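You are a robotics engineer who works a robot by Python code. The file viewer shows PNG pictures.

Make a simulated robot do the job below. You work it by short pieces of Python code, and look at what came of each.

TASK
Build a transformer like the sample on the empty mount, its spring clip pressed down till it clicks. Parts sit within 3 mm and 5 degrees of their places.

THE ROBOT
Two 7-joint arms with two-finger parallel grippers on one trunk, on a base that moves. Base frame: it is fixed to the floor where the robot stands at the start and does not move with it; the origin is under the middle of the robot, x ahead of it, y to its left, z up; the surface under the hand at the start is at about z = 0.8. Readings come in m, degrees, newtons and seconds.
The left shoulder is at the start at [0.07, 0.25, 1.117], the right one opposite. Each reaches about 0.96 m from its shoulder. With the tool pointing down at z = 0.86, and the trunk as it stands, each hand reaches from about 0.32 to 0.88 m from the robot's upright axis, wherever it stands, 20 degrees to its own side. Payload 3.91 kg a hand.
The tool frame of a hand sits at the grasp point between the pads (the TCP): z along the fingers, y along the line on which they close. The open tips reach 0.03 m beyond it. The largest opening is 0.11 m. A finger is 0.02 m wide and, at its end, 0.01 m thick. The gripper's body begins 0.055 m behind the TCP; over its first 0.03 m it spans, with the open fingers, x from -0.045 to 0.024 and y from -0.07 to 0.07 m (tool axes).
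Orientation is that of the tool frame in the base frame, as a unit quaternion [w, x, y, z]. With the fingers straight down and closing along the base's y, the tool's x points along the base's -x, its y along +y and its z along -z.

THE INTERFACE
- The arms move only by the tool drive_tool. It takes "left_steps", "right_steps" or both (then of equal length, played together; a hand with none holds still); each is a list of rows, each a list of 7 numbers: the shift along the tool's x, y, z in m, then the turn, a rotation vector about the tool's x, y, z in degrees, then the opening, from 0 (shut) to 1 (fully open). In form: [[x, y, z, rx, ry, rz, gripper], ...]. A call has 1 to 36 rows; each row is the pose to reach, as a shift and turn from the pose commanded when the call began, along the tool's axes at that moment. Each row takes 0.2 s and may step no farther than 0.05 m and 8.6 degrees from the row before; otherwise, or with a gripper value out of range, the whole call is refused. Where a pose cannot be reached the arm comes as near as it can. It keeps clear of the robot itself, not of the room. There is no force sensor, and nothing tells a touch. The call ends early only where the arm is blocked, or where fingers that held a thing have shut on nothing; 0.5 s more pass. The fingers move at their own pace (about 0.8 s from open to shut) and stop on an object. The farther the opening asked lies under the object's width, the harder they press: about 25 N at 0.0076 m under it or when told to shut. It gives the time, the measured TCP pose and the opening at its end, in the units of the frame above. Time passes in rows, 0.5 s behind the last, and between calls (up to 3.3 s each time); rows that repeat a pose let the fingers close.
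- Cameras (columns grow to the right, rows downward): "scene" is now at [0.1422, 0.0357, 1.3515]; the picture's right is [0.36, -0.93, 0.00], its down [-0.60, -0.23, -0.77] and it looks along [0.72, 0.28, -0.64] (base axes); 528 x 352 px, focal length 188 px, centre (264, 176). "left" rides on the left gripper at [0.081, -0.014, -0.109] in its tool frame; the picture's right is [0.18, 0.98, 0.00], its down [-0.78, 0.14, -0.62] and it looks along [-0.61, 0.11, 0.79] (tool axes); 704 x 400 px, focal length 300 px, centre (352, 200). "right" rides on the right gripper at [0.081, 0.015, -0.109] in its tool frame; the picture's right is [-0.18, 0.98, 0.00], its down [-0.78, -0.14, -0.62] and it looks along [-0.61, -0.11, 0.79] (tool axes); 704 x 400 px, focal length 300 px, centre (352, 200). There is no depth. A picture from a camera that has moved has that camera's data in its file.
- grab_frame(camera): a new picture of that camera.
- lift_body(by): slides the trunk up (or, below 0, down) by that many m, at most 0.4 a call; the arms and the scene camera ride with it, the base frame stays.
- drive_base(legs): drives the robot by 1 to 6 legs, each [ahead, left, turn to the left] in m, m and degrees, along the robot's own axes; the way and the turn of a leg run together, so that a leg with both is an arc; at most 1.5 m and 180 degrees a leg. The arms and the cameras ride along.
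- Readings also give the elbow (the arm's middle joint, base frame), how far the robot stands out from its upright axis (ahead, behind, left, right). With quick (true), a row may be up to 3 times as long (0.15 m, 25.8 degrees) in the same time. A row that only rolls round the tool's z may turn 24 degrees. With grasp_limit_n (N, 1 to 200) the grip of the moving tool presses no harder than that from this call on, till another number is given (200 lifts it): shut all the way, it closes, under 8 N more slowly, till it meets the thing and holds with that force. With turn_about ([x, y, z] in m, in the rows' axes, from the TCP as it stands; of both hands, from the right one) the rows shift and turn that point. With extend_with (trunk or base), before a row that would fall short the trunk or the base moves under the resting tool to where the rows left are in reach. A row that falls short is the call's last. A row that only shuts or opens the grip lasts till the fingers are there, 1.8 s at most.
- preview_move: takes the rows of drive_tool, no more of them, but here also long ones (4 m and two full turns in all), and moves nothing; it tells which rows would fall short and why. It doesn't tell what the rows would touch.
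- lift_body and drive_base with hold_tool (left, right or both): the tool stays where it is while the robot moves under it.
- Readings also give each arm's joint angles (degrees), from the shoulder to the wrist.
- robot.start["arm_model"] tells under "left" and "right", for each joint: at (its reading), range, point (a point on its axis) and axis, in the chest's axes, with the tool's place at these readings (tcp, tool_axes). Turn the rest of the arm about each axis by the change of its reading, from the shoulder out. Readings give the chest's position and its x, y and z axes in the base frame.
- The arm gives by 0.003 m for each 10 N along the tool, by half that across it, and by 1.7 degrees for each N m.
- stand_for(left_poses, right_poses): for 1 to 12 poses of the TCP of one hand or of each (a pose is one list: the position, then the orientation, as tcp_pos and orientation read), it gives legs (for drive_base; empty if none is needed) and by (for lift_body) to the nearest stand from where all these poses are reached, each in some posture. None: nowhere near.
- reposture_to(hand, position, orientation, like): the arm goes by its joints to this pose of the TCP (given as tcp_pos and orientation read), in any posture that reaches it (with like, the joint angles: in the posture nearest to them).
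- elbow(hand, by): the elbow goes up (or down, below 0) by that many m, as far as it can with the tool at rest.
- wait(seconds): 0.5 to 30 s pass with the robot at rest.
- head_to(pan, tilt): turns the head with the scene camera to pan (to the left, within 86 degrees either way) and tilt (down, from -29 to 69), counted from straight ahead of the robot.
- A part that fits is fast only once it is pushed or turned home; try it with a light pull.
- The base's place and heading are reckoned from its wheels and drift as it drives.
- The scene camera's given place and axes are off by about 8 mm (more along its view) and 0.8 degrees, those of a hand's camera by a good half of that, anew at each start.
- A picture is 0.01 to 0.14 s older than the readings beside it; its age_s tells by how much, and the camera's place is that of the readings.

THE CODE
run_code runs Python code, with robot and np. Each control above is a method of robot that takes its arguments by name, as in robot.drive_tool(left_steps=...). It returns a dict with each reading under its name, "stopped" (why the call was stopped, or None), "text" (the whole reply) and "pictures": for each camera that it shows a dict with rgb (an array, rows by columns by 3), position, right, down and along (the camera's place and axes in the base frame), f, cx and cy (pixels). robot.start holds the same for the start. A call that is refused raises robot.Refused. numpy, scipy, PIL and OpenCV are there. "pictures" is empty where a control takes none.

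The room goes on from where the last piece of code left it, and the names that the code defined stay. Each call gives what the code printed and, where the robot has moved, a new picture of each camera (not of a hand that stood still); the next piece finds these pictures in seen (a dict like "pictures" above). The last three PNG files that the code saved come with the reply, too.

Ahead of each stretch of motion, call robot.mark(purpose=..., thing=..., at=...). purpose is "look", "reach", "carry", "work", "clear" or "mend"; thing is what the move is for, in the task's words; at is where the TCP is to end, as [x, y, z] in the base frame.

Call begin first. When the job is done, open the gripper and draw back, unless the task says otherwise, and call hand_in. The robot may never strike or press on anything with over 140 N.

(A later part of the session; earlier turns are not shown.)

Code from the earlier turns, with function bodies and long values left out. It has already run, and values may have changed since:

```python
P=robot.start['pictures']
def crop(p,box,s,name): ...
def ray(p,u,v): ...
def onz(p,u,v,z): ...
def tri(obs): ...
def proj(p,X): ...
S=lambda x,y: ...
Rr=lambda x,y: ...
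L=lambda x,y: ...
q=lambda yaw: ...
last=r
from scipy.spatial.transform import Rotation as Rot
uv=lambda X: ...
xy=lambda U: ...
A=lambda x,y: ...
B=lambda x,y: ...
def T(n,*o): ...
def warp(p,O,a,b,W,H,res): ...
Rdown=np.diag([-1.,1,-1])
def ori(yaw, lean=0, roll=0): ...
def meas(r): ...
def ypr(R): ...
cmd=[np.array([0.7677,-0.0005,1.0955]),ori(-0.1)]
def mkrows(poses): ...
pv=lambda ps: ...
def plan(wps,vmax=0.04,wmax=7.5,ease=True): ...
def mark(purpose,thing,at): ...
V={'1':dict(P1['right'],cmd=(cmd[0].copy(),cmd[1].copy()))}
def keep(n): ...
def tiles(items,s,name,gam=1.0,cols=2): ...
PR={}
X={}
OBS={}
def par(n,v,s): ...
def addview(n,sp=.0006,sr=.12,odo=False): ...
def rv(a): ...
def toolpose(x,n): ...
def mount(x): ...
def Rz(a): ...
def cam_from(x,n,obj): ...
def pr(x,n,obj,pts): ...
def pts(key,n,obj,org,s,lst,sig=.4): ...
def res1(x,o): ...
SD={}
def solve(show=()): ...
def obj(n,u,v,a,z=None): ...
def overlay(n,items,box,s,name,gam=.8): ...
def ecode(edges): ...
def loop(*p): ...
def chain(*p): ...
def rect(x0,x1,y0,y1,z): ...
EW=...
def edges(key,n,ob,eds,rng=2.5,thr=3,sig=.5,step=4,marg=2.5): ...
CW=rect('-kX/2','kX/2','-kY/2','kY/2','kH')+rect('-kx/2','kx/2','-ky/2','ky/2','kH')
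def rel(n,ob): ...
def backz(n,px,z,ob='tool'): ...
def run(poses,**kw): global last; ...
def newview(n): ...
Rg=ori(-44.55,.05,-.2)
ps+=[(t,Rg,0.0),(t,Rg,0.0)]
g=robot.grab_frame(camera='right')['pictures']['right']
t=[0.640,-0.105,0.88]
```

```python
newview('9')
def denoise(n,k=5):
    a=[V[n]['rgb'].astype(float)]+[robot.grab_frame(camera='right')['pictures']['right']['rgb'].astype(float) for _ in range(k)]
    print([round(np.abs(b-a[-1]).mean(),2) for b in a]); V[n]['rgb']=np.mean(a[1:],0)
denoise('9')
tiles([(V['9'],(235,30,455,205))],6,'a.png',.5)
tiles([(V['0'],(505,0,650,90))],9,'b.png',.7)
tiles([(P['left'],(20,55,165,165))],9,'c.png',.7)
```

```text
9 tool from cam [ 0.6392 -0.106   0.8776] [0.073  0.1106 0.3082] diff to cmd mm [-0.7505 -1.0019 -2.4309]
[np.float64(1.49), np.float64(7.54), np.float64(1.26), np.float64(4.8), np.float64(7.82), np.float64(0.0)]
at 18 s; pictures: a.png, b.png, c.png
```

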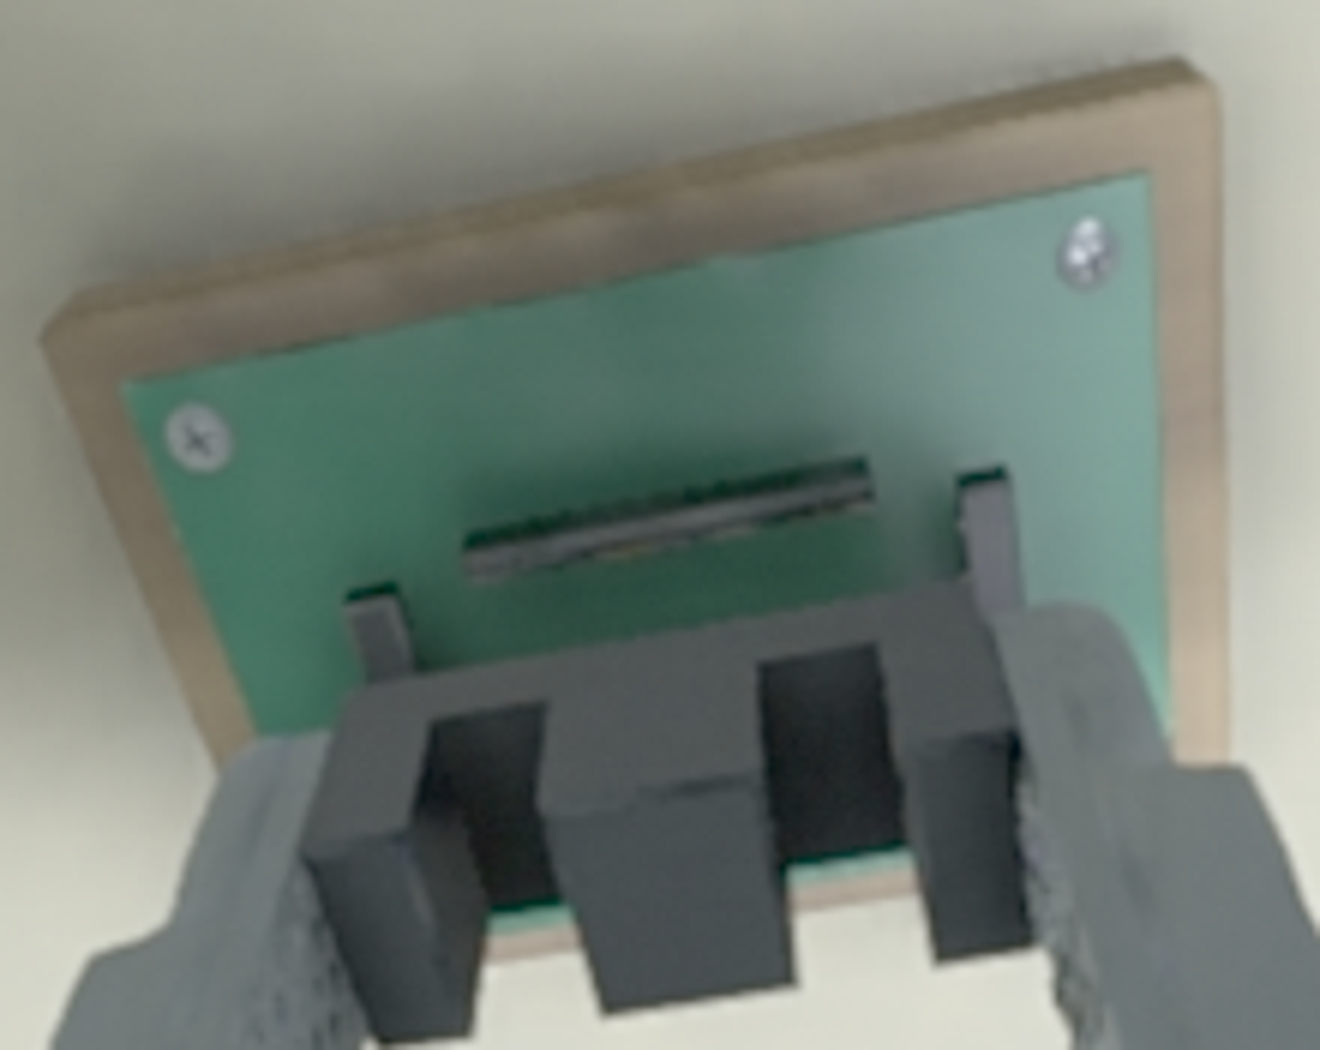

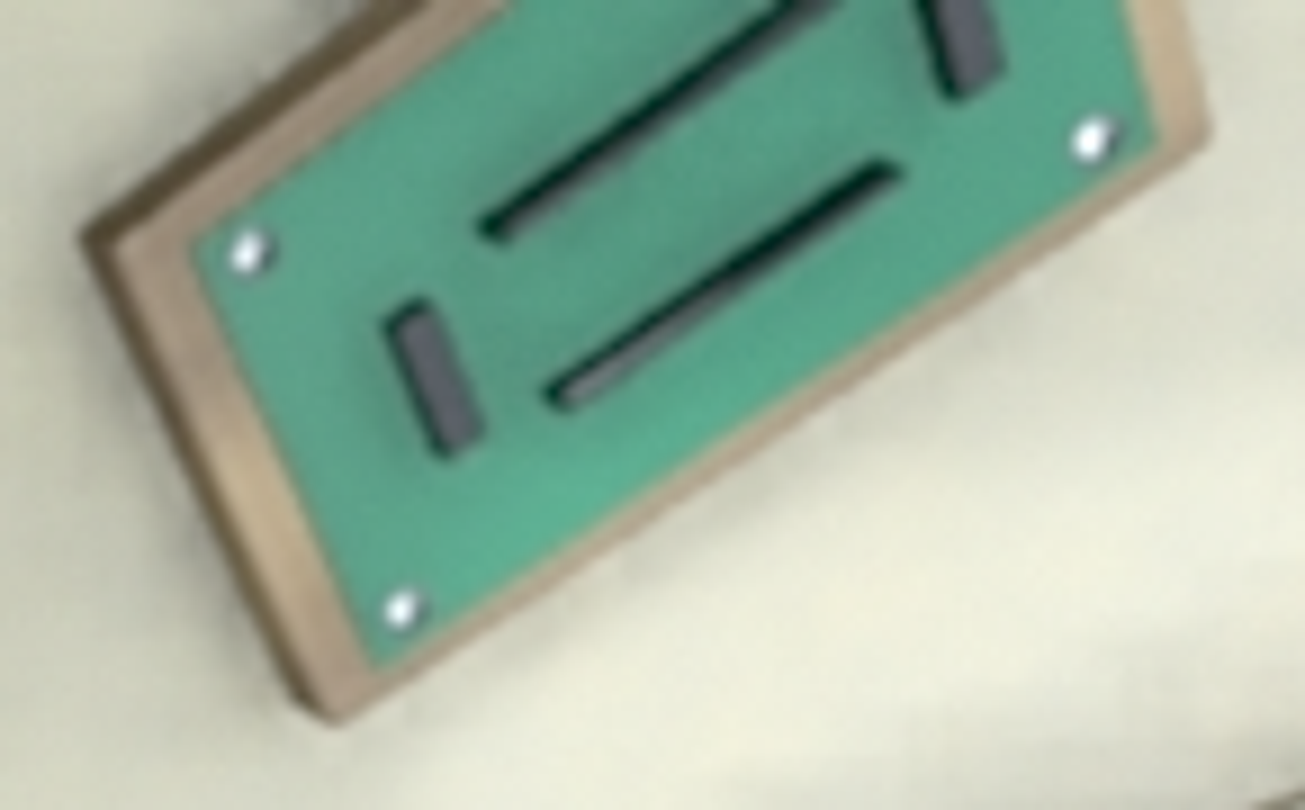

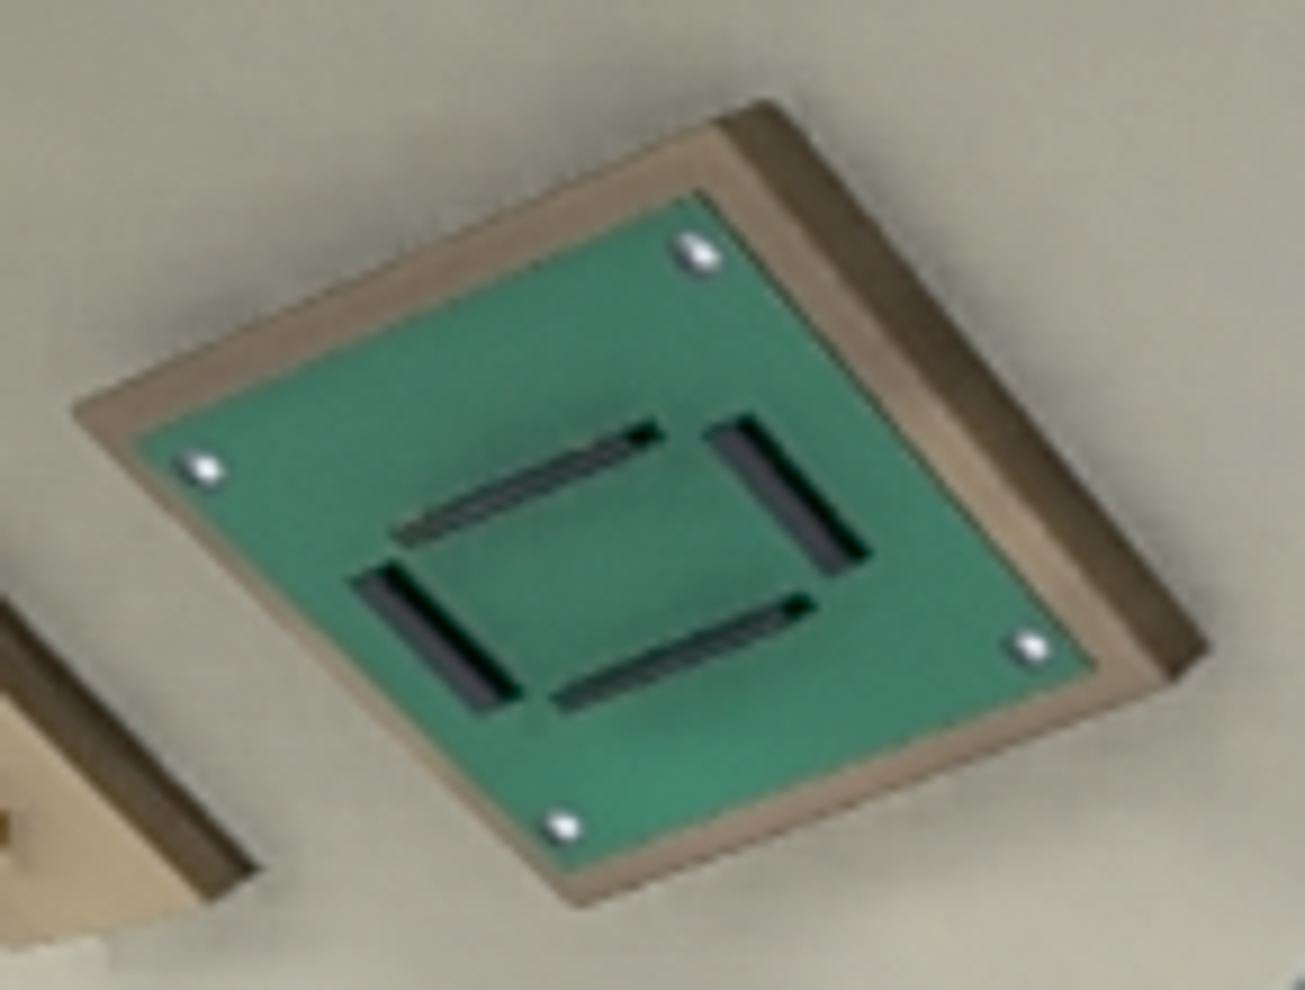

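```python
V['L']=dict(P['left']); addview('L',.01,1.0)
for k,v in dict(gx=.033,gy=.047,wx=.04,wy=.054,ri=.0115,ro=.0145,ry=.019,rh=.004,sy=.028,so=.0325,sx=.01,sh=.004).items(): par(k,v,.004)
par('ms',.0006,.0004); par('gt',.0016,.001)
pts('S1','1','S',(215,60),9,[('-mx,-my,ms',177,364),('-mx,my,ms',845,405),('mx,my,ms',853,798),('-gx,-gy,0',122,318),('-gx,gy,0',890,368),('gx,gy,0',893,842)])
pts('S0','0','S',(420,0),4,[('-mx,-my,ms',757,583),('-mx,my,ms',1076,472),('mx,-my,ms',752,717)])
pts('S5','5','S',(440,0),5,[('-mx,-my,ms',228,125),('mx,-my,ms',355,613),('-gx,-gy,0',150,102),('gx,-gy,0',316,681)])
pts('M0','0','M',(505,0),9,[('-mx,-my,ms',252,253),('mx,-my,ms',404,611),('mx,my,ms',1095,138),('-gx,-gy,0',192,244),('gx,-gy,0',377,674),('gx,gy,0',1158,138),('sx,-so,sh',447,465),('sx,-sy,sh',488,433),('-sx,-so,0',378,320),('-sx,-sy,0',422,292),('sx,so,sh',1005,72),('-ro,-ry,0',472,224),('ri,-ry,0',538,391),('ro,ry,rh',905,175),('-wx,-wy,-Mz',77,233)])
pts('ML','L','M',(20,55),9,[('-mx,-my,ms',202,468),('mx,-my,ms',561,826),('mx,my,ms',1028,646),('-mx,my,ms',697,253),('-gx,-gy,0',131,442),('gx,-gy,0',568,875),('gx,gy,0',1094,667),('-gx,gy,0',692,191),('-sx,-so,sh',345,580),('sx,-so,sh',482,718),('sx,-sy,0',528,697),('-sx,-sy,0',392,559),('-sx,sy,sh',700,432),('-sx,so,0',750,411),('sx,so,0',877,554),('sx,sy,sh',830,578),('-ro,-ry,rh',386,536),('-ri,-ry,rh',403,552),('-ro,ry,0',652,417),('-ri,ry,0',669,435),('ri,-ry,rh',548,700),('ro,-ry,rh',565,717),('ri,ry,0',805,589),('ro,ry,0',821,606),('-wx,wy,-Mz',768,96),('wx,wy,-Mz',1214,650)])
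pts('M9','9','M',(235,30),6,[('-mx,-my,ms',198,438),('-mx,my,ms',1087,253),('-gx,-gy,0',119,384),('-gx,gy,0',1150,172),('-sx,-so,sh',343,605),('-sx,-sy,0',398,580),('-sx,sy,0',956,475),('-sx,so,0',1005,465),('-sx,so,sh',1009,480),('-ro,-ry,0',464,537),('-ro,ry,0',867,456),('-ri,-ry,rh',468,584),('-ri,ry,rh',875,502),('-wx,wy,-Mz',1185,54),('-wx,-wy,-Mz',76,291)])
solve(())
def held(n,z):
    for k,v in zip('xyz',(0,0,z)): par(n+'t'+k,v,.003); par(n+'r'+k,0,.4 if k!='z' else .3)
held('hE',.036)
EH=[('-eT/2,-eL/2,0','-eT/2,eL/2,0'),('eT/2,-eL/2+eo,eb','eT/2,-ec/2-.001,eb'),('eT/2,eL/2-eo,eb','eT/2,ec/2,eb'),('-eT/2,-eL/2+eo,eb','-eT/2,-ec/2,eb'),('-eT/2,eL/2-eo,eb','-eT/2,ec/2,eb'),('eT/2,-eL/2+eo,eb','eT/2,-eL/2+eo,eH'),('eT/2,-ec/2,eb','eT/2,-ec/2,eH'),('eT/2,ec/2,eb','eT/2,ec/2,eH'),('eT/2,eL/2-eo,eb','eT/2,eL/2-eo,eH'),('eT/2,-ec/2,eH','eT/2,ec/2,eH'),('eT/2,eL/2-eo,eH','eT/2,eL/2,eH'),('eT/2,-eL/2+eo,eH','eT/2,-eL/2,eH'),('-eT/2,-eL/2,0','-eT/2,-eL/2,eH'),('-eT/2,eL/2,0','-eT/2,eL/2,eH')]
EH[6]=('0,-ec/2,eH','eT/2,-ec/2,eH')
for rng in (2.5,1.2):
    edges('hE7','7','hE',EH,rng=rng,step=6); edges('hE9','9','hE',EH,rng=rng,step=6,thr=2)
    for n in '78': edges('Ce'+n,n,'C',[CW[0],CW[3],CW[4],CW[5],CW[7]],rng=rng+1,step=10)
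    solve(('c','z','h','e','k','M','g','w','r','s','m','S','v9') if rng<2 else ())
rel('9','M'); rel('7','F')
MW=rect('-gx','gx','-gy','gy',0)+rect('-sx','sx','-so','-sy','sh')+rect('-sx','sx','so','sy','sh')+rect('-ro','-ri','-ry','ry','rh')
overlay('9',[('M',MW),('hE',EW)],(235,30,455,205),6,'a.png',.5)
```

```text
rms px {'f1': 0.25, 'f1b': 0.17, 'f2': 0.33, 'f2b': 0.26, 'E2': 0.2, 'E1': 0.33, 'C1': 0.4, 'C2': 0.35, 'S1': 0.2, 'S0': 0.13, 'M0': 0.3, 'E3': 0.23, 'C3': 0.42, 'Ee2': 0.25, 'Ce2': 0.24, 'Ee3': 0.35, 'Ce3': 0.17, 'C4': 0.5, 'C5': 0.28, 'S5': 0.26, 'F5': 0.15, 'Fe5': 0.14, 'Ce5': 0.26, 'Ce4': 0.18, 'Fe6': 0.32, 'Ce6': 0.16, 'ML': 0.22, 'M9': 0.27}

rms px {'f1': 0.27, 'f1b': 0.19, 'f2': 0.32, 'f2b': 0.26, 'E2': 0.21, 'E1': 0.33, 'C1': 0.4, 'C2': 0.38, 'S1': 0.2, 'S0': 0.13, 'M0': 0.3, 'E3': 0.24, 'C3': 0.46, 'Ee2': 0.24, 'Ce2': 0.22, 'Ee3': 0.36, 'Ce3': 0.16, 'C4': 0.55, 'C5': 0.3, 'S5': 0.26, 'F5': 0.18, 'Fe5': 0.14, 'Ce5': 0.25, 'Ce4': 0.13, 'Fe6': 0.33, 'Ce6': 0.12, 'ML': 0.22, 'M9': 0.28, 'hE7': 0.33, 'hE9': 0.35, 'Ce7': 0.19, 'Ce8': 0.09}

rms px {'f1': 0.27, 'f1b': 0.19, 'f2': 0.32, 'f2b': 0.26, 'E2': 0.21, 'E1': 0.33, 'C1': 0.4, 'C2': 0.37, 'S1': 0.2, 'S0': 0.13, 'M0': 0.3, 'E3': 0.23, 'C3': 0.46, 'Ee2': 0.24, 'Ce2': 0.23, 'Ee3': 0.36, 'Ce3': 0.16, 'C4': 0.55, 'C5': 0.3, 'S5': 0.26, 'F5': 0.18, 'Fe5': 0.14, 'Ce5': 0.25, 'Ce4': 0.13, 'Fe6': 0.33, 'Ce6': 0.13, 'ML': 0.22, 'M9': 0.28, 'hE7': 0.23, 'hE9': 0.34, 'Ce7': 0.19, 'Ce8': 0.4}
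ctx=-0.0045±0.0006; crx=-0.3689±0.0941; cty=0.0010±0.0003; cry=0.4978±0.1132; ctz=0.0022±0.0011; crz=0.3201±0.0944; zt=0.8002±0.0013; Su=0.8204±0.0006; Sv=-0.1031±0.0005; Sa=-14.4068±0.1639; Sz=0.0640±0.0007; Mu=0.6408±0.0008; Mv=-0.1044±0.0007; Ma=0.4796±0.1710; Mz=0.0147±0.0004; eL=0.0544±0.0002; eT=0.0208±0.0001; eH=0.0252±0.0002; eb=0.0076±0.0001; eo=0.0082±0.0001; ec=0.0167±0.0002; kX=0.0419±0.0002; kY=0.0369±0.0002; kH=0.0351±0.0003; kx=0.0218±0.0001; ky=0.0171±0.0001; mx=0.0279±0.0001; my=0.0419±0.0002; v9tx=-0.0000±0.0007; v9rx=-0.0528±0.1414; v9ty=0.0002±0.0006; v9ry=0.0220±0.1475; v9tz=0.0000±0.0006; v9rz=-0.0059±0.1348; gx=0.0338±0.0001; gy=0.0477±0.0002; wx=0.0395±0.0002; wy=0.0538±0.0002; ri=0.0112±0.0002; ro=0.0136±0.0001; ry=0.0199±0.0001; rh=0.0061±0.0003; sy=0.0279±0.0002; so=0.0328±0.0002; sx=0.0104±0.0001; sh=0.0041±0.0003; ms=-0.0002±0.0002; gt=0.0016±0.0010; hEtx=0.0002±0.0005; hErx=-0.2257±0.2828; hEty=0.0001±0.0002; hEry=-0.2181±0.3061; hEtz=0.0353±0.0012; hErz=-0.1570±0.1823
M in tool mm [-1.4415  1.0742 62.78  ] world d [  1.5329   1.3563 -62.7704] yaw diff 0.4123774092826896 tool [ 0.6392 -0.1058  0.8776] [0.0672 0.0885 0.2554]
F in tool mm [-0.2674 -0.2204 35.4634] world d [ -0.0132  -0.3111 -35.4639] yaw diff 0.04042526560380111 tool [ 0.8511 -0.2393  0.8356] [-44.6644  -0.0928  -0.0136]
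at 18 s; pictures: a.png
```

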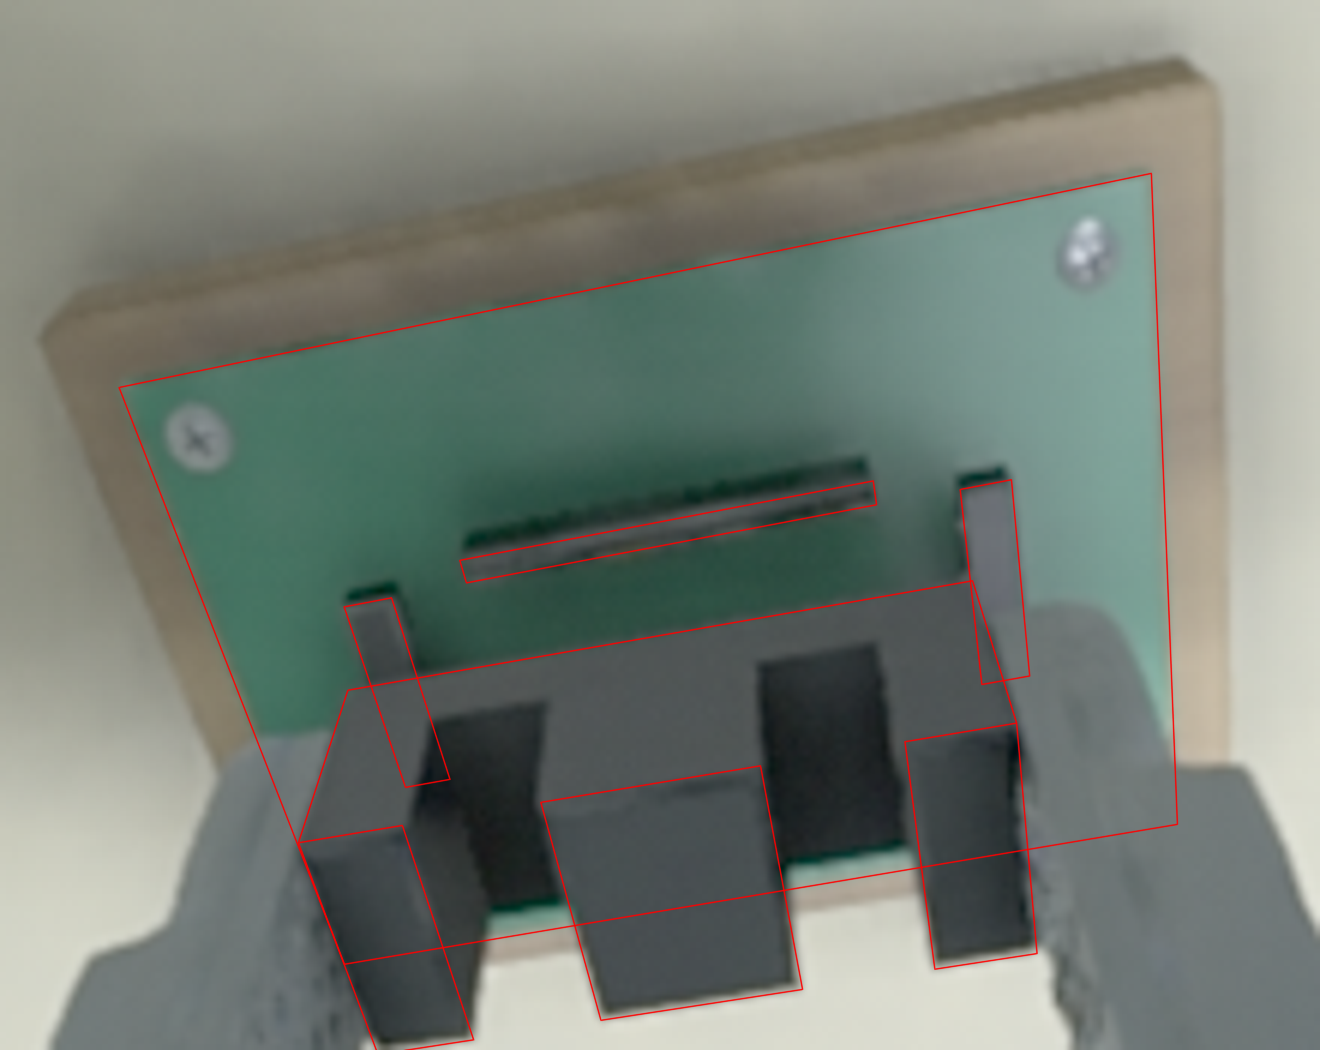

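```python
def heldpose(n,h):
    pt,Rt=toolpose(X,n); return pt+Rt@np.array([X[h+'t'+k] for k in 'xyz']),Rt@Rdown@rv([X[h+'r'+k] for k in 'xyz'])
def align(n,h,ob,dz,tilt=1.0):
    pt,Rt=toolpose(X,n); ph,Rh=heldpose(n,h)
    to=np.array([X[ob+'u'],X[ob+'v'],X['zt']+X.get(ob+'z',0)]); Ro=Rz(X[ob+'a'])
    e=Rot.from_matrix(Ro@Rh.T).as_rotvec(degrees=True)
    print('held rel target mm',Ro.T@(ph-to)*1000,'needed turn',e)
    e[:2]*=tilt; dR=rv(e)
    pnew=to+[0,0,dz]+dR@(pt-ph)
    return cmd[0]+(pnew-pt),dR@cmd[1]
t,Rg=align('9','hE','M',.0085,tilt=.6)
mark('carry','lower E core',t)
r=run(plan([(t,Rg,0)],vmax=.008))
```

```text
held rel target mm [-1.6597 -1.0701 27.4398] needed turn [-0.0313  0.3062  0.5698]
rows 3 stopped None t 18.5
cmd [ 0.6418 -0.1039  0.8611] [ 0.7698 -0.1839 -0.0172] 
meas [ 0.6415 -0.1056  0.8596] [0.4899 0.0904 0.3316] w 0.0545 [85.3, 41.4, -95.7, 122.0, -97.9, 84.0, -99.5] elbow [ 0.5581 -0.4651  1.0914] chest z 1.1182
at 19 s; pictures: scene, right
```

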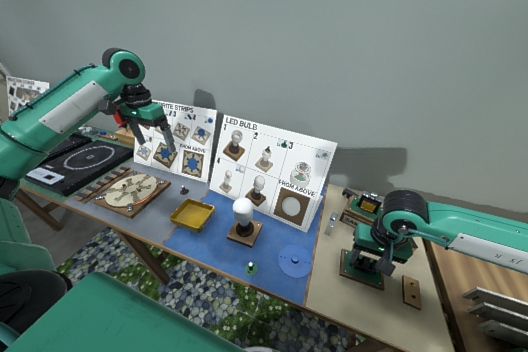

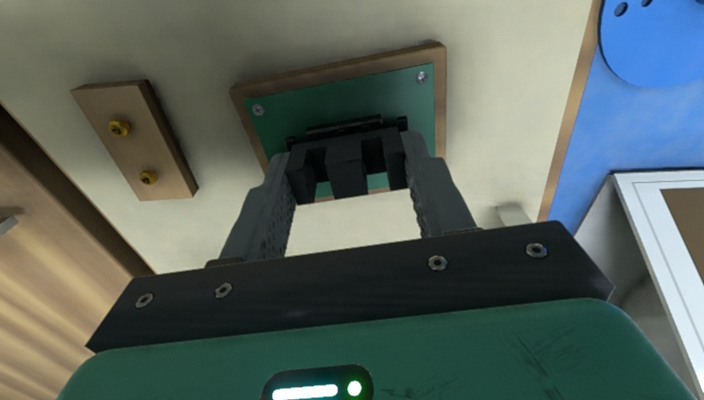

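```python
newview('10'); denoise('10',3)
def cedges(key,n,ob,eds,w,**kw):
    o=V[n]['rgb']; c=o.astype(float)@np.array(w); V[n]['rgb']=np.dstack([c,c,c])
    try: edges(key,n,ob,eds,**kw)
    finally: V[n]['rgb']=o
MG=[('-gx,-gy,0','-gx,gy,0'),('-gx,-gy,0','-.003,-gy,0'),('-gx,gy,0','-.003,gy,0')]
MGf=[('gx,-.02,0','gx,-.012,0'),('gx,.018,0','gx,.028,0')]
MD=[('-ro,-ry,0','-ro,ry,0')]
def fitM(n,far=True,rail=True,rngs=(3.5,2),show=('M',)):
    for i,rng in enumerate(rngs):
        cedges('Mg'+n,n,'M',MG+(MGf if far else []),[1,-1,0],rng=rng,step=8)
        if rail and i: edges('Md'+n,n,'M',MD,rng=1.5,step=8,thr=2)
        solve(show if i==len(rngs)-1 else ())
def solve(show=()):
    names=list(PR); m=np.array([PR[k][0] for k in names],float); s=np.array([PR[k][1] for k in names],float); ix={k:i for i,k in enumerate(names)}
    class Tr(dict):
        def __getitem__(self,k): self.used.add(k); return dict.__getitem__(self,k)
        def get(self,k,d=None): self.used.add(k); return dict.get(self,k,d)
    dep={}
    for k,o in list(OBS.items()):
        if o[0]=='e' and len(o[4][0])==0: del OBS[k]; continue
        t=Tr(X); t.used=set(); res1(t,o); dep[k]=[u for u in t.used if u in ix]
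    for it in range(12):
        z=(np.array([X[k] for k in names])-m)/s; H=np.eye(len(names)); g=z.copy()
        for k,o in OBS.items():
            r0=res1(X,o); J=[]
            for u in dep[k]:
                v=X[u]; X[u]=v+1e-4*s[ix[u]]; J.append((res1(X,o)-r0)/1e-4); X[u]=v
            J=np.array(J).T; w=1/(1+r0**2/4) if it>2 else 1/np.sqrt(1+r0**2/4); ii=[ix[u] for u in dep[k]]
            H[np.ix_(ii,ii)]+=J.T@(J*w[:,None]); g[ii]+=J.T@(w*r0)
        dz=-np.linalg.solve(H,g); X.update(zip(names,m+(z+dz)*s))
        if it>3 and np.abs(dz).max()<5e-3: break
    SD.update(zip(names,np.sqrt(np.diag(np.linalg.inv(H)))*s))
    if show:
        print('rms px',{k:round(float(np.sqrt(np.mean((res1(X,o)*(o[5] if o[0]!='c' else 1))**2))),2) for k,o in list(OBS.items())[-8:]})
        print('; '.join(f'{k}={X[k]:.4f}±{SD[k]:.4f}' for k in names if k.startswith(tuple(show))))
fitM('9',rngs=(2,2),show=())
edges('hE10','10','hE',EH[1:],rng=1.2,step=6,thr=2)
fitM('10',show=('M','hE','g','r','v10'))
t,Rg=align('10','hE','M',0,tilt=.5)
overlay('10',[('M',MW),('hE',EW)],(230,30,450,205),6,'a.png',.5)
```

```text
10 tool from cam [ 0.6397 -0.1049  0.8587] [ 0.5965 -0.0169  0.2374] diff to cmd mm [-2.1138 -0.9925 -2.3506]
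[np.float64(1.32), np.float64(4.43), np.float64(3.27), np.float64(0.0)]
rms px {'hE9': 0.32, 'Ce7': 0.16, 'Ce8': 0.41, 'Mg9': 0.13, 'Md9': 0.27, 'hE10': 0.31, 'Mg10': 0.23, 'Md10': 0.16}
Mu=0.6412±0.0007; Mv=-0.1042±0.0005; Ma=0.5086±0.1470; Mz=0.0145±0.0004; gx=0.0339±0.0001; gy=0.0476±0.0002; ri=0.0112±0.0002; ro=0.0136±0.0001; ry=0.0199±0.0001; rh=0.0062±0.0003; gt=0.0016±0.0010; hEtx=0.0002±0.0005; hErx=-0.2847±0.2648; hEty=0.0001±0.0002; hEry=-0.1758±0.2928; hEtz=0.0354±0.0012; hErz=-0.1829±0.1757; v10tx=-0.0009±0.0006; v10rx=-0.0030±0.1467; v10ty=-0.0002±0.0005; v10ry=0.0362±0.1482; v10tz=0.0007±0.0005; v10rz=-0.0488±0.1283
held rel target mm [-2.6747 -0.5732  9.4413] needed turn [0.0488 0.1228 0.1443]
at 19 s; pictures: a.png
```

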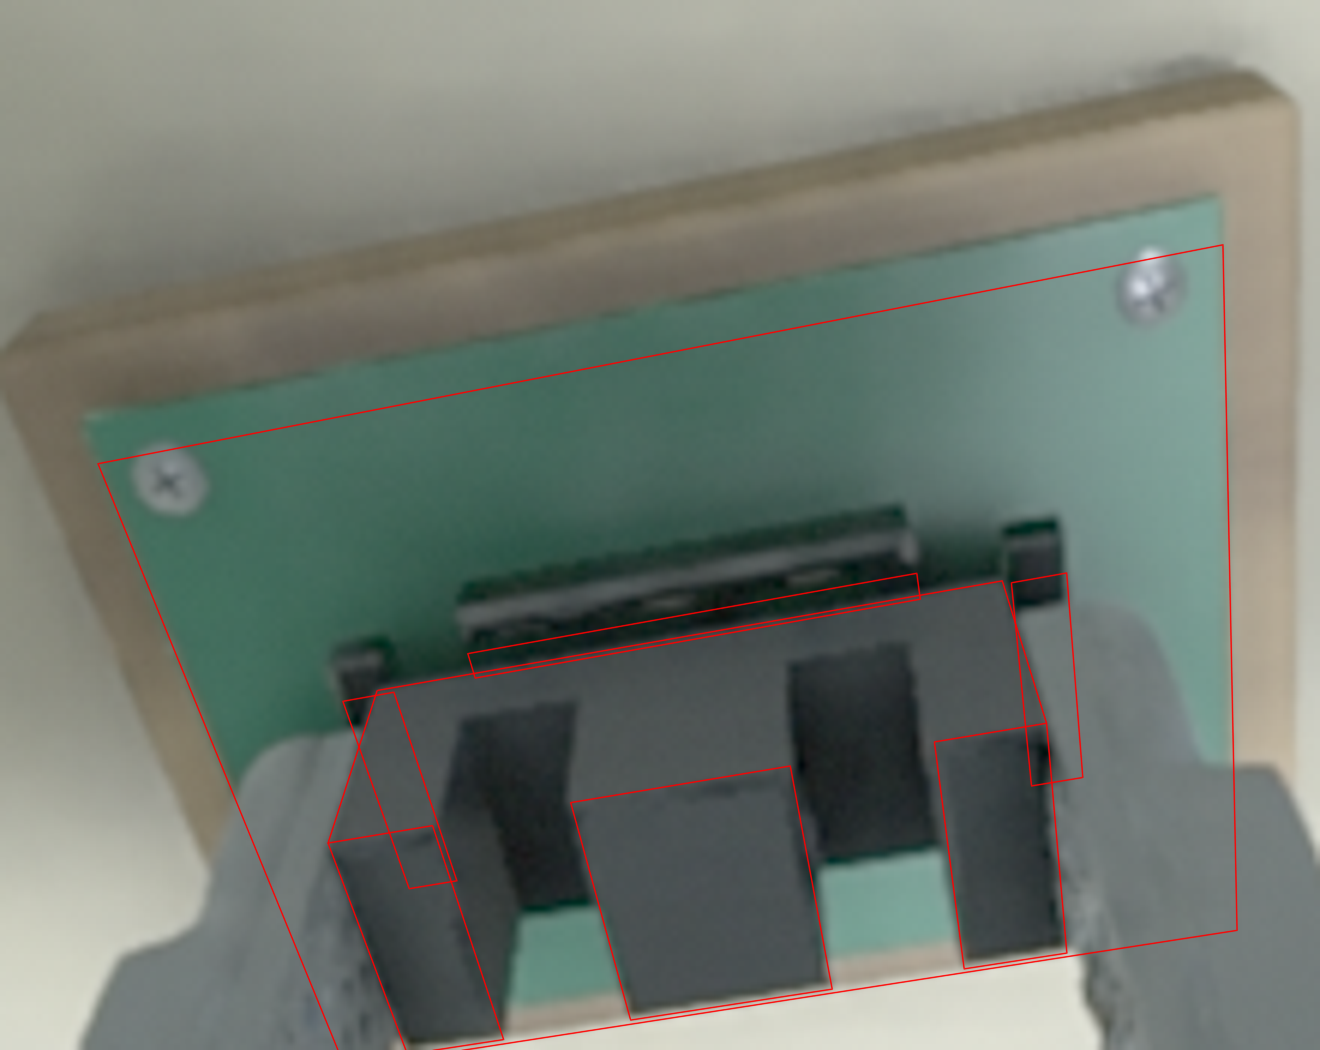

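```python
del OBS['Mg10'],OBS['Md10']
for n in ['1','2','3','4','5','6','7','8','9','10']:
    for k in 'xyz': PR[f'v{n}t{k}']=(0,.0011)
pts('M10','10','M',(230,30),6,[('-mx,-my,ms',170,480),('-mx,my,ms',1150,289),('-gx,-gy,0',82,417),('-gx,gy,0',1220,194),('-sx,sy,0',1000,527),('-sx,so,0',1060,515),('-ro,-ry,0',460,586),('-ro,ry,0',905,503),('-sx,-sy,0',385,634)])
solve()
fitM('10',rngs=(2.5,2),show=('M','hE','g','r','v10','v9'))
t,Rg=align('10','hE','M',0,tilt=.5)
overlay('10',[('M',MW),('hE',EW)],(230,30,450,205),6,'a.png',.5)
```

```text
rms px {'Ce7': 0.16, 'Ce8': 0.41, 'Mg9': 0.13, 'Md9': 0.18, 'hE10': 0.31, 'M10': 0.39, 'Mg10': 0.17, 'Md10': 0.2}
Mu=0.6402±0.0007; Mv=-0.1044±0.0006; Ma=0.4706±0.1393; Mz=0.0146±0.0004; v9tx=-0.0007±0.0007; v9rx=-0.0566±0.1383; v9ty=0.0003±0.0006; v9ry=0.0202±0.1461; v9tz=-0.0002±0.0006; v9rz=-0.0139±0.1125; gx=0.0340±0.0001; gy=0.0477±0.0002; ri=0.0112±0.0002; ro=0.0137±0.0001; ry=0.0200±0.0001; rh=0.0062±0.0003; gt=0.0016±0.0010; hEtx=-0.0001±0.0005; hErx=-0.2798±0.2649; hEty=0.0000±0.0002; hEry=-0.1769±0.2930; hEtz=0.0357±0.0012; hErz=-0.1731±0.1761; v10tx=0.0015±0.0007; v10rx=-0.0471±0.1430; v10ty=-0.0001±0.0006; v10ry=-0.0154±0.1444; v10tz=0.0008±0.0006; v10rz=-0.0066±0.1130
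held rel target mm [ 1.0178 -0.476   9.6689] needed turn [0.0881 0.1755 0.0541]
at 19 s; pictures: a.png
```

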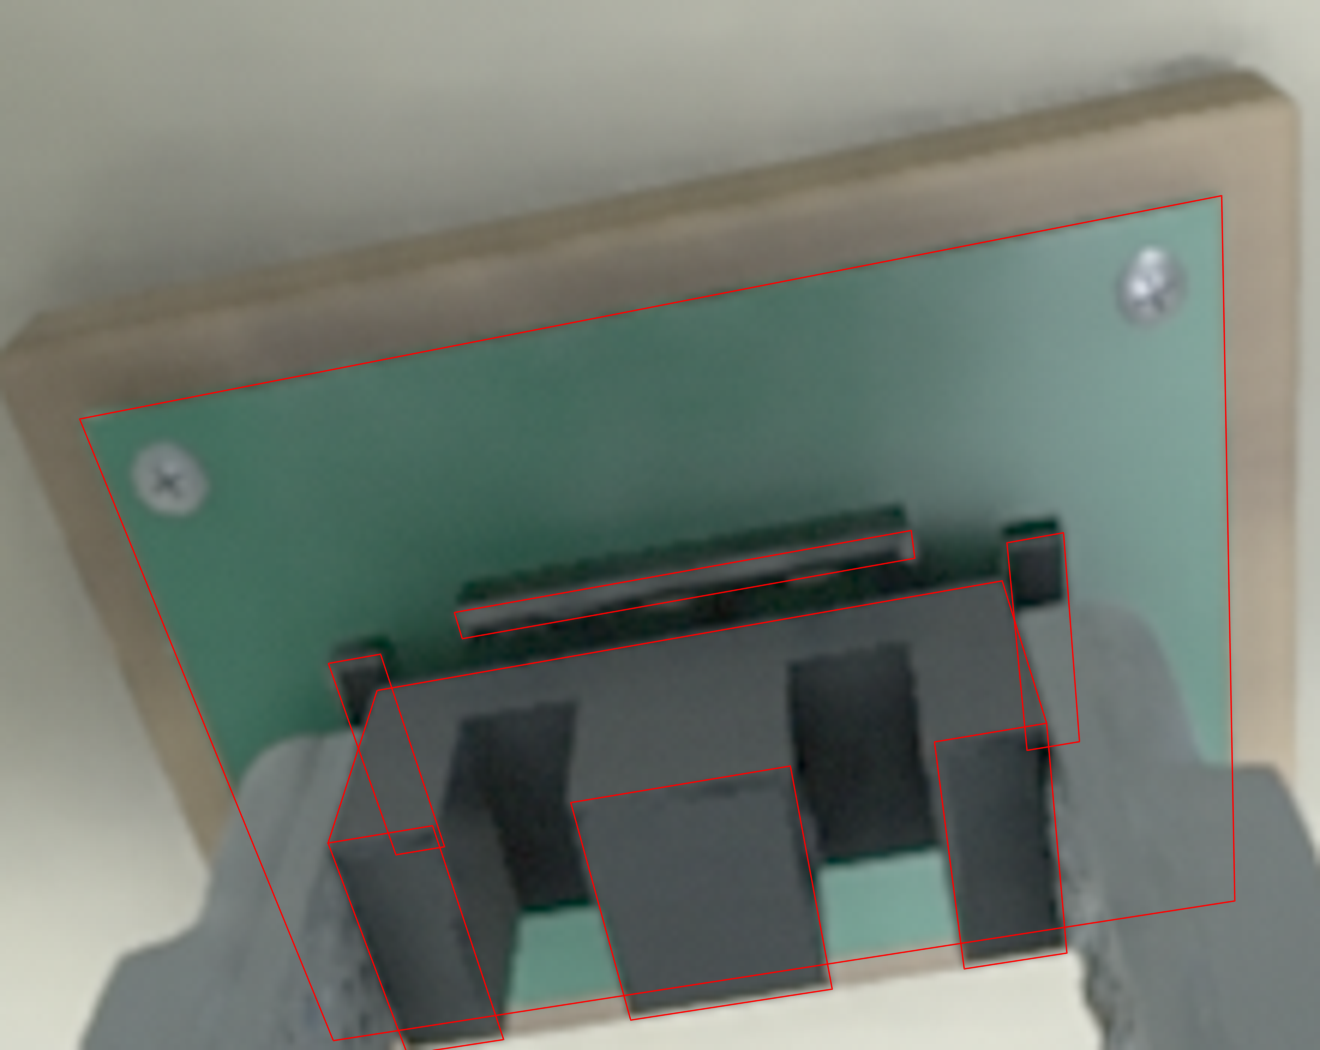

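```python
mark('carry','lower E core',t)
r=run([(t+[0,0,dz],Rg,0) for dz in (.0075,.0055,.003,.001,-.0003)])
```

```text
rows 5 stopped None t 19.7
cmd [ 0.6408 -0.1035  0.8511] [ 0.8241 -0.271   0.028 ] 
meas [ 0.6385 -0.1031  0.8527] [0.4899 0.1708 0.1909] w 0.0545 [84.6, 41.1, -96.2, 121.8, -98.9, 83.6, -99.2] elbow [ 0.562  -0.4678  1.0866] chest z 1.1183
at 20 s; pictures: scene, right
```

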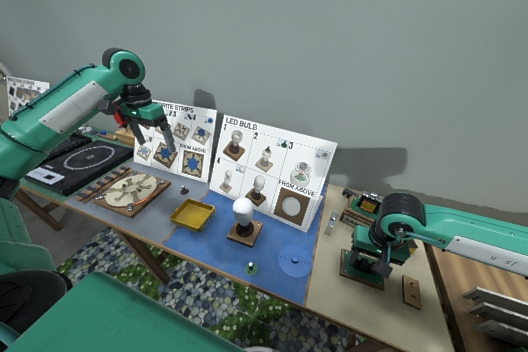

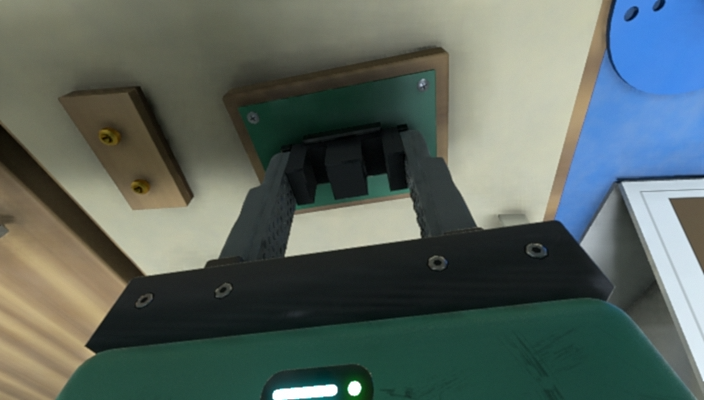

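```python
def newview(n,k=3):
    keep(n)
    p,R=meas(last); pt,Rt=V[n]['tool']; V[n]['tool']=((p+pt)/2,Rt)
    addview(n,.001,.15)
    if k: V[n]['rgb']=np.mean([robot.grab_frame(camera='right')['pictures']['right']['rgb'].astype(float) for _ in range(k)],0)
def fitM(n,far=True,rail=True,rngs=(10,4,2),show=('M',),eds=None):
    for i,rng in enumerate(rngs):
        cedges('Mg'+n,n,'M',(eds or MG)+(MGf if far and rng<5 else []),[1,-1,0],rng=rng,step=8)
        if rail and rng<3: edges('Md'+n,n,'M',MD,rng=1.5,step=8,thr=2)
        solve(show if i==len(rngs)-1 else ())
newview('11')
held('hF',.0357)
for k in 'xyz': X['hFt'+k]=X['hEt'+k]
for rng in(2,1.2): edges('hF11','11','hF',EH[1:],rng=rng,step=6,thr=2); solve()
fitM('11',show=('M','hE','hF','v11'))
t,Rg=align('11','hF','M',0,tilt=.5)
overlay('11',[('M',MW),('hF',EW)],(230,40,450,215),6,'a.png',.5)
```

```text
11 tool from cam [ 0.6411 -0.1021  0.8511] [0.5602 0.0201 0.1682] diff to cmd mm [ 0.3009  1.3998 -0.0011]
rms px {'Md9': 0.17, 'hE10': 0.29, 'M10': 0.4, 'Mg10': 0.16, 'Md10': 0.18, 'hF11': 0.39, 'Mg11': 0.13, 'Md11': 0.13}
Mu=0.6401±0.0007; Mv=-0.1041±0.0005; Ma=0.4465±0.1253; Mz=0.0146±0.0004; hEtx=-0.0001±0.0005; hErx=-0.2337±0.2632; hEty=0.0000±0.0002; hEry=-0.0087±0.2904; hEtz=0.0358±0.0011; hErz=-0.1621±0.1746; v11tx=0.0003±0.0006; v11rx=-0.0078±0.1446; v11ty=-0.0011±0.0005; v11ry=-0.0622±0.1417; v11tz=-0.0001±0.0005; v11rz=0.0031±0.1075; hFtx=-0.0001±0.0006; hFrx=-0.1706±0.3231; hFty=0.0000±0.0002; hFry=-0.5188±0.3579; hFtz=0.0354±0.0012; hFrz=-0.0861±0.2334
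held rel target mm [0.1787 0.5293 2.3486] needed turn [ 0.0055  0.601  -0.03  ]
at 20 s; pictures: a.png
```

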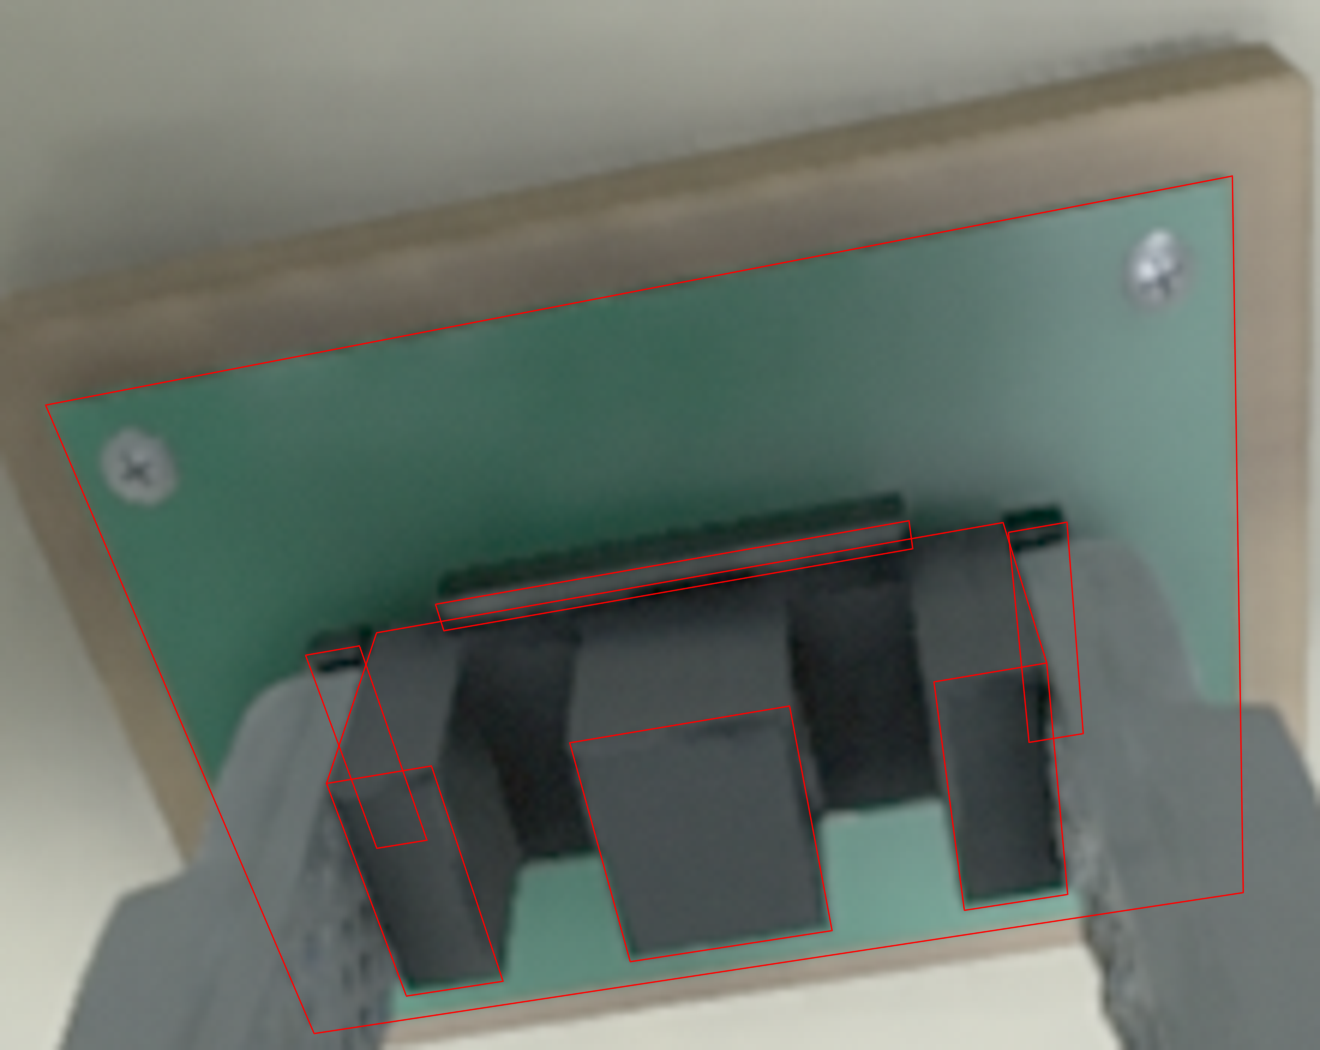

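```python
def backp(n,px,ax,val,ob):
    R,t=cam_from(X,n,ob); o=-R.T@t; d=R.T@np.array([(px[0]-352)/300.4/X['fs'],(px[1]-200)/300.4/X['fs'],1]); return (o+d*(val-o[ax])/d[ax])*1000
c5=lambda x,y:(440+x/5,y/5)
for nm,q in [('seam',(572,293)),('top',(785,390)),('bot',(436,228))]:
    print(nm,backp('5',c5(*q),0,-X['eT']/2,'S'),backp('5',c5(*q),1,-X['eL']/2,'S'))
for nm,q in [('coil top',(830,132)),('coil bot',(572,76))]:
    print(nm,backp('5',c5(*q),0,-X['kX']/2,'S'),backp('5',c5(*q),1,-X['kY']/2,'S'))
X['z0']=0.0
SW=rect('-sx','sx','-so','-sy','sh')+rect('-gx','gx','-gy','gy',0)+rect('-eT/2','eT/2','-eL/2','eL/2','z0+eH')+rect('-eT/2','eT/2','-eL/2','eL/2','z0+2*eH')+rect('-kX/2','kX/2','-kY/2','kY/2','z0+eb+kH')
overlay('5',[('S',SW)],(460,0,704,150),5.5,'a.png')
overlay('0',[('S',SW)],(590,100,704,200),10,'b.png')
tiles([(V['11'],(265,120,335,170)),(V['11'],(365,105,435,155))],14,'c.png',.4,cols=1)
for n in ('9','10','11'): print(n,toolpose(X,n)[0],(toolpose(X,n)[0]-V[n]['cmd'][0])*1000)
for n in ('6','7','8'): print(n,toolpose(X,n)[0],(toolpose(X,n)[0]-V[n]['cmd'][0])*1000)
```

```text
seam [-10.4593 -28.134   28.5932] [ -9.5618 -27.3586  26.791 ]
top [-10.4593 -28.283   56.2554] [ -9.3865 -27.3586  54.5442]
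bot [-10.4593 -27.7087   3.1142] [-10.057  -27.3586   2.1533]
coil top [-20.9904 -18.6174  45.335 ] [-20.9041 -18.5144  45.155 ]
coil bot [-20.9904 -18.8818  12.6821] [-20.6814 -18.5144  11.8586]
9 [ 0.6384 -0.1054  0.8774] [-1.5896 -0.3932 -2.5682]
10 [ 0.6411 -0.1047  0.8596] [-0.6766 -0.7528 -1.5001]
11 [ 0.6401 -0.1036  0.8518] [-0.687  -0.1871  0.6696]
6 [ 0.852  -0.2397  0.8673] [ 0.435   0.0964 -0.6718]
7 [ 0.851  -0.2392  0.8354] [ 0.2299  0.3211 -2.4852]
8 [ 0.8517 -0.2394  0.8564] [ 0.9425  0.1277 -1.5172]
at 20 s; pictures: a.png, b.png, c.png
```

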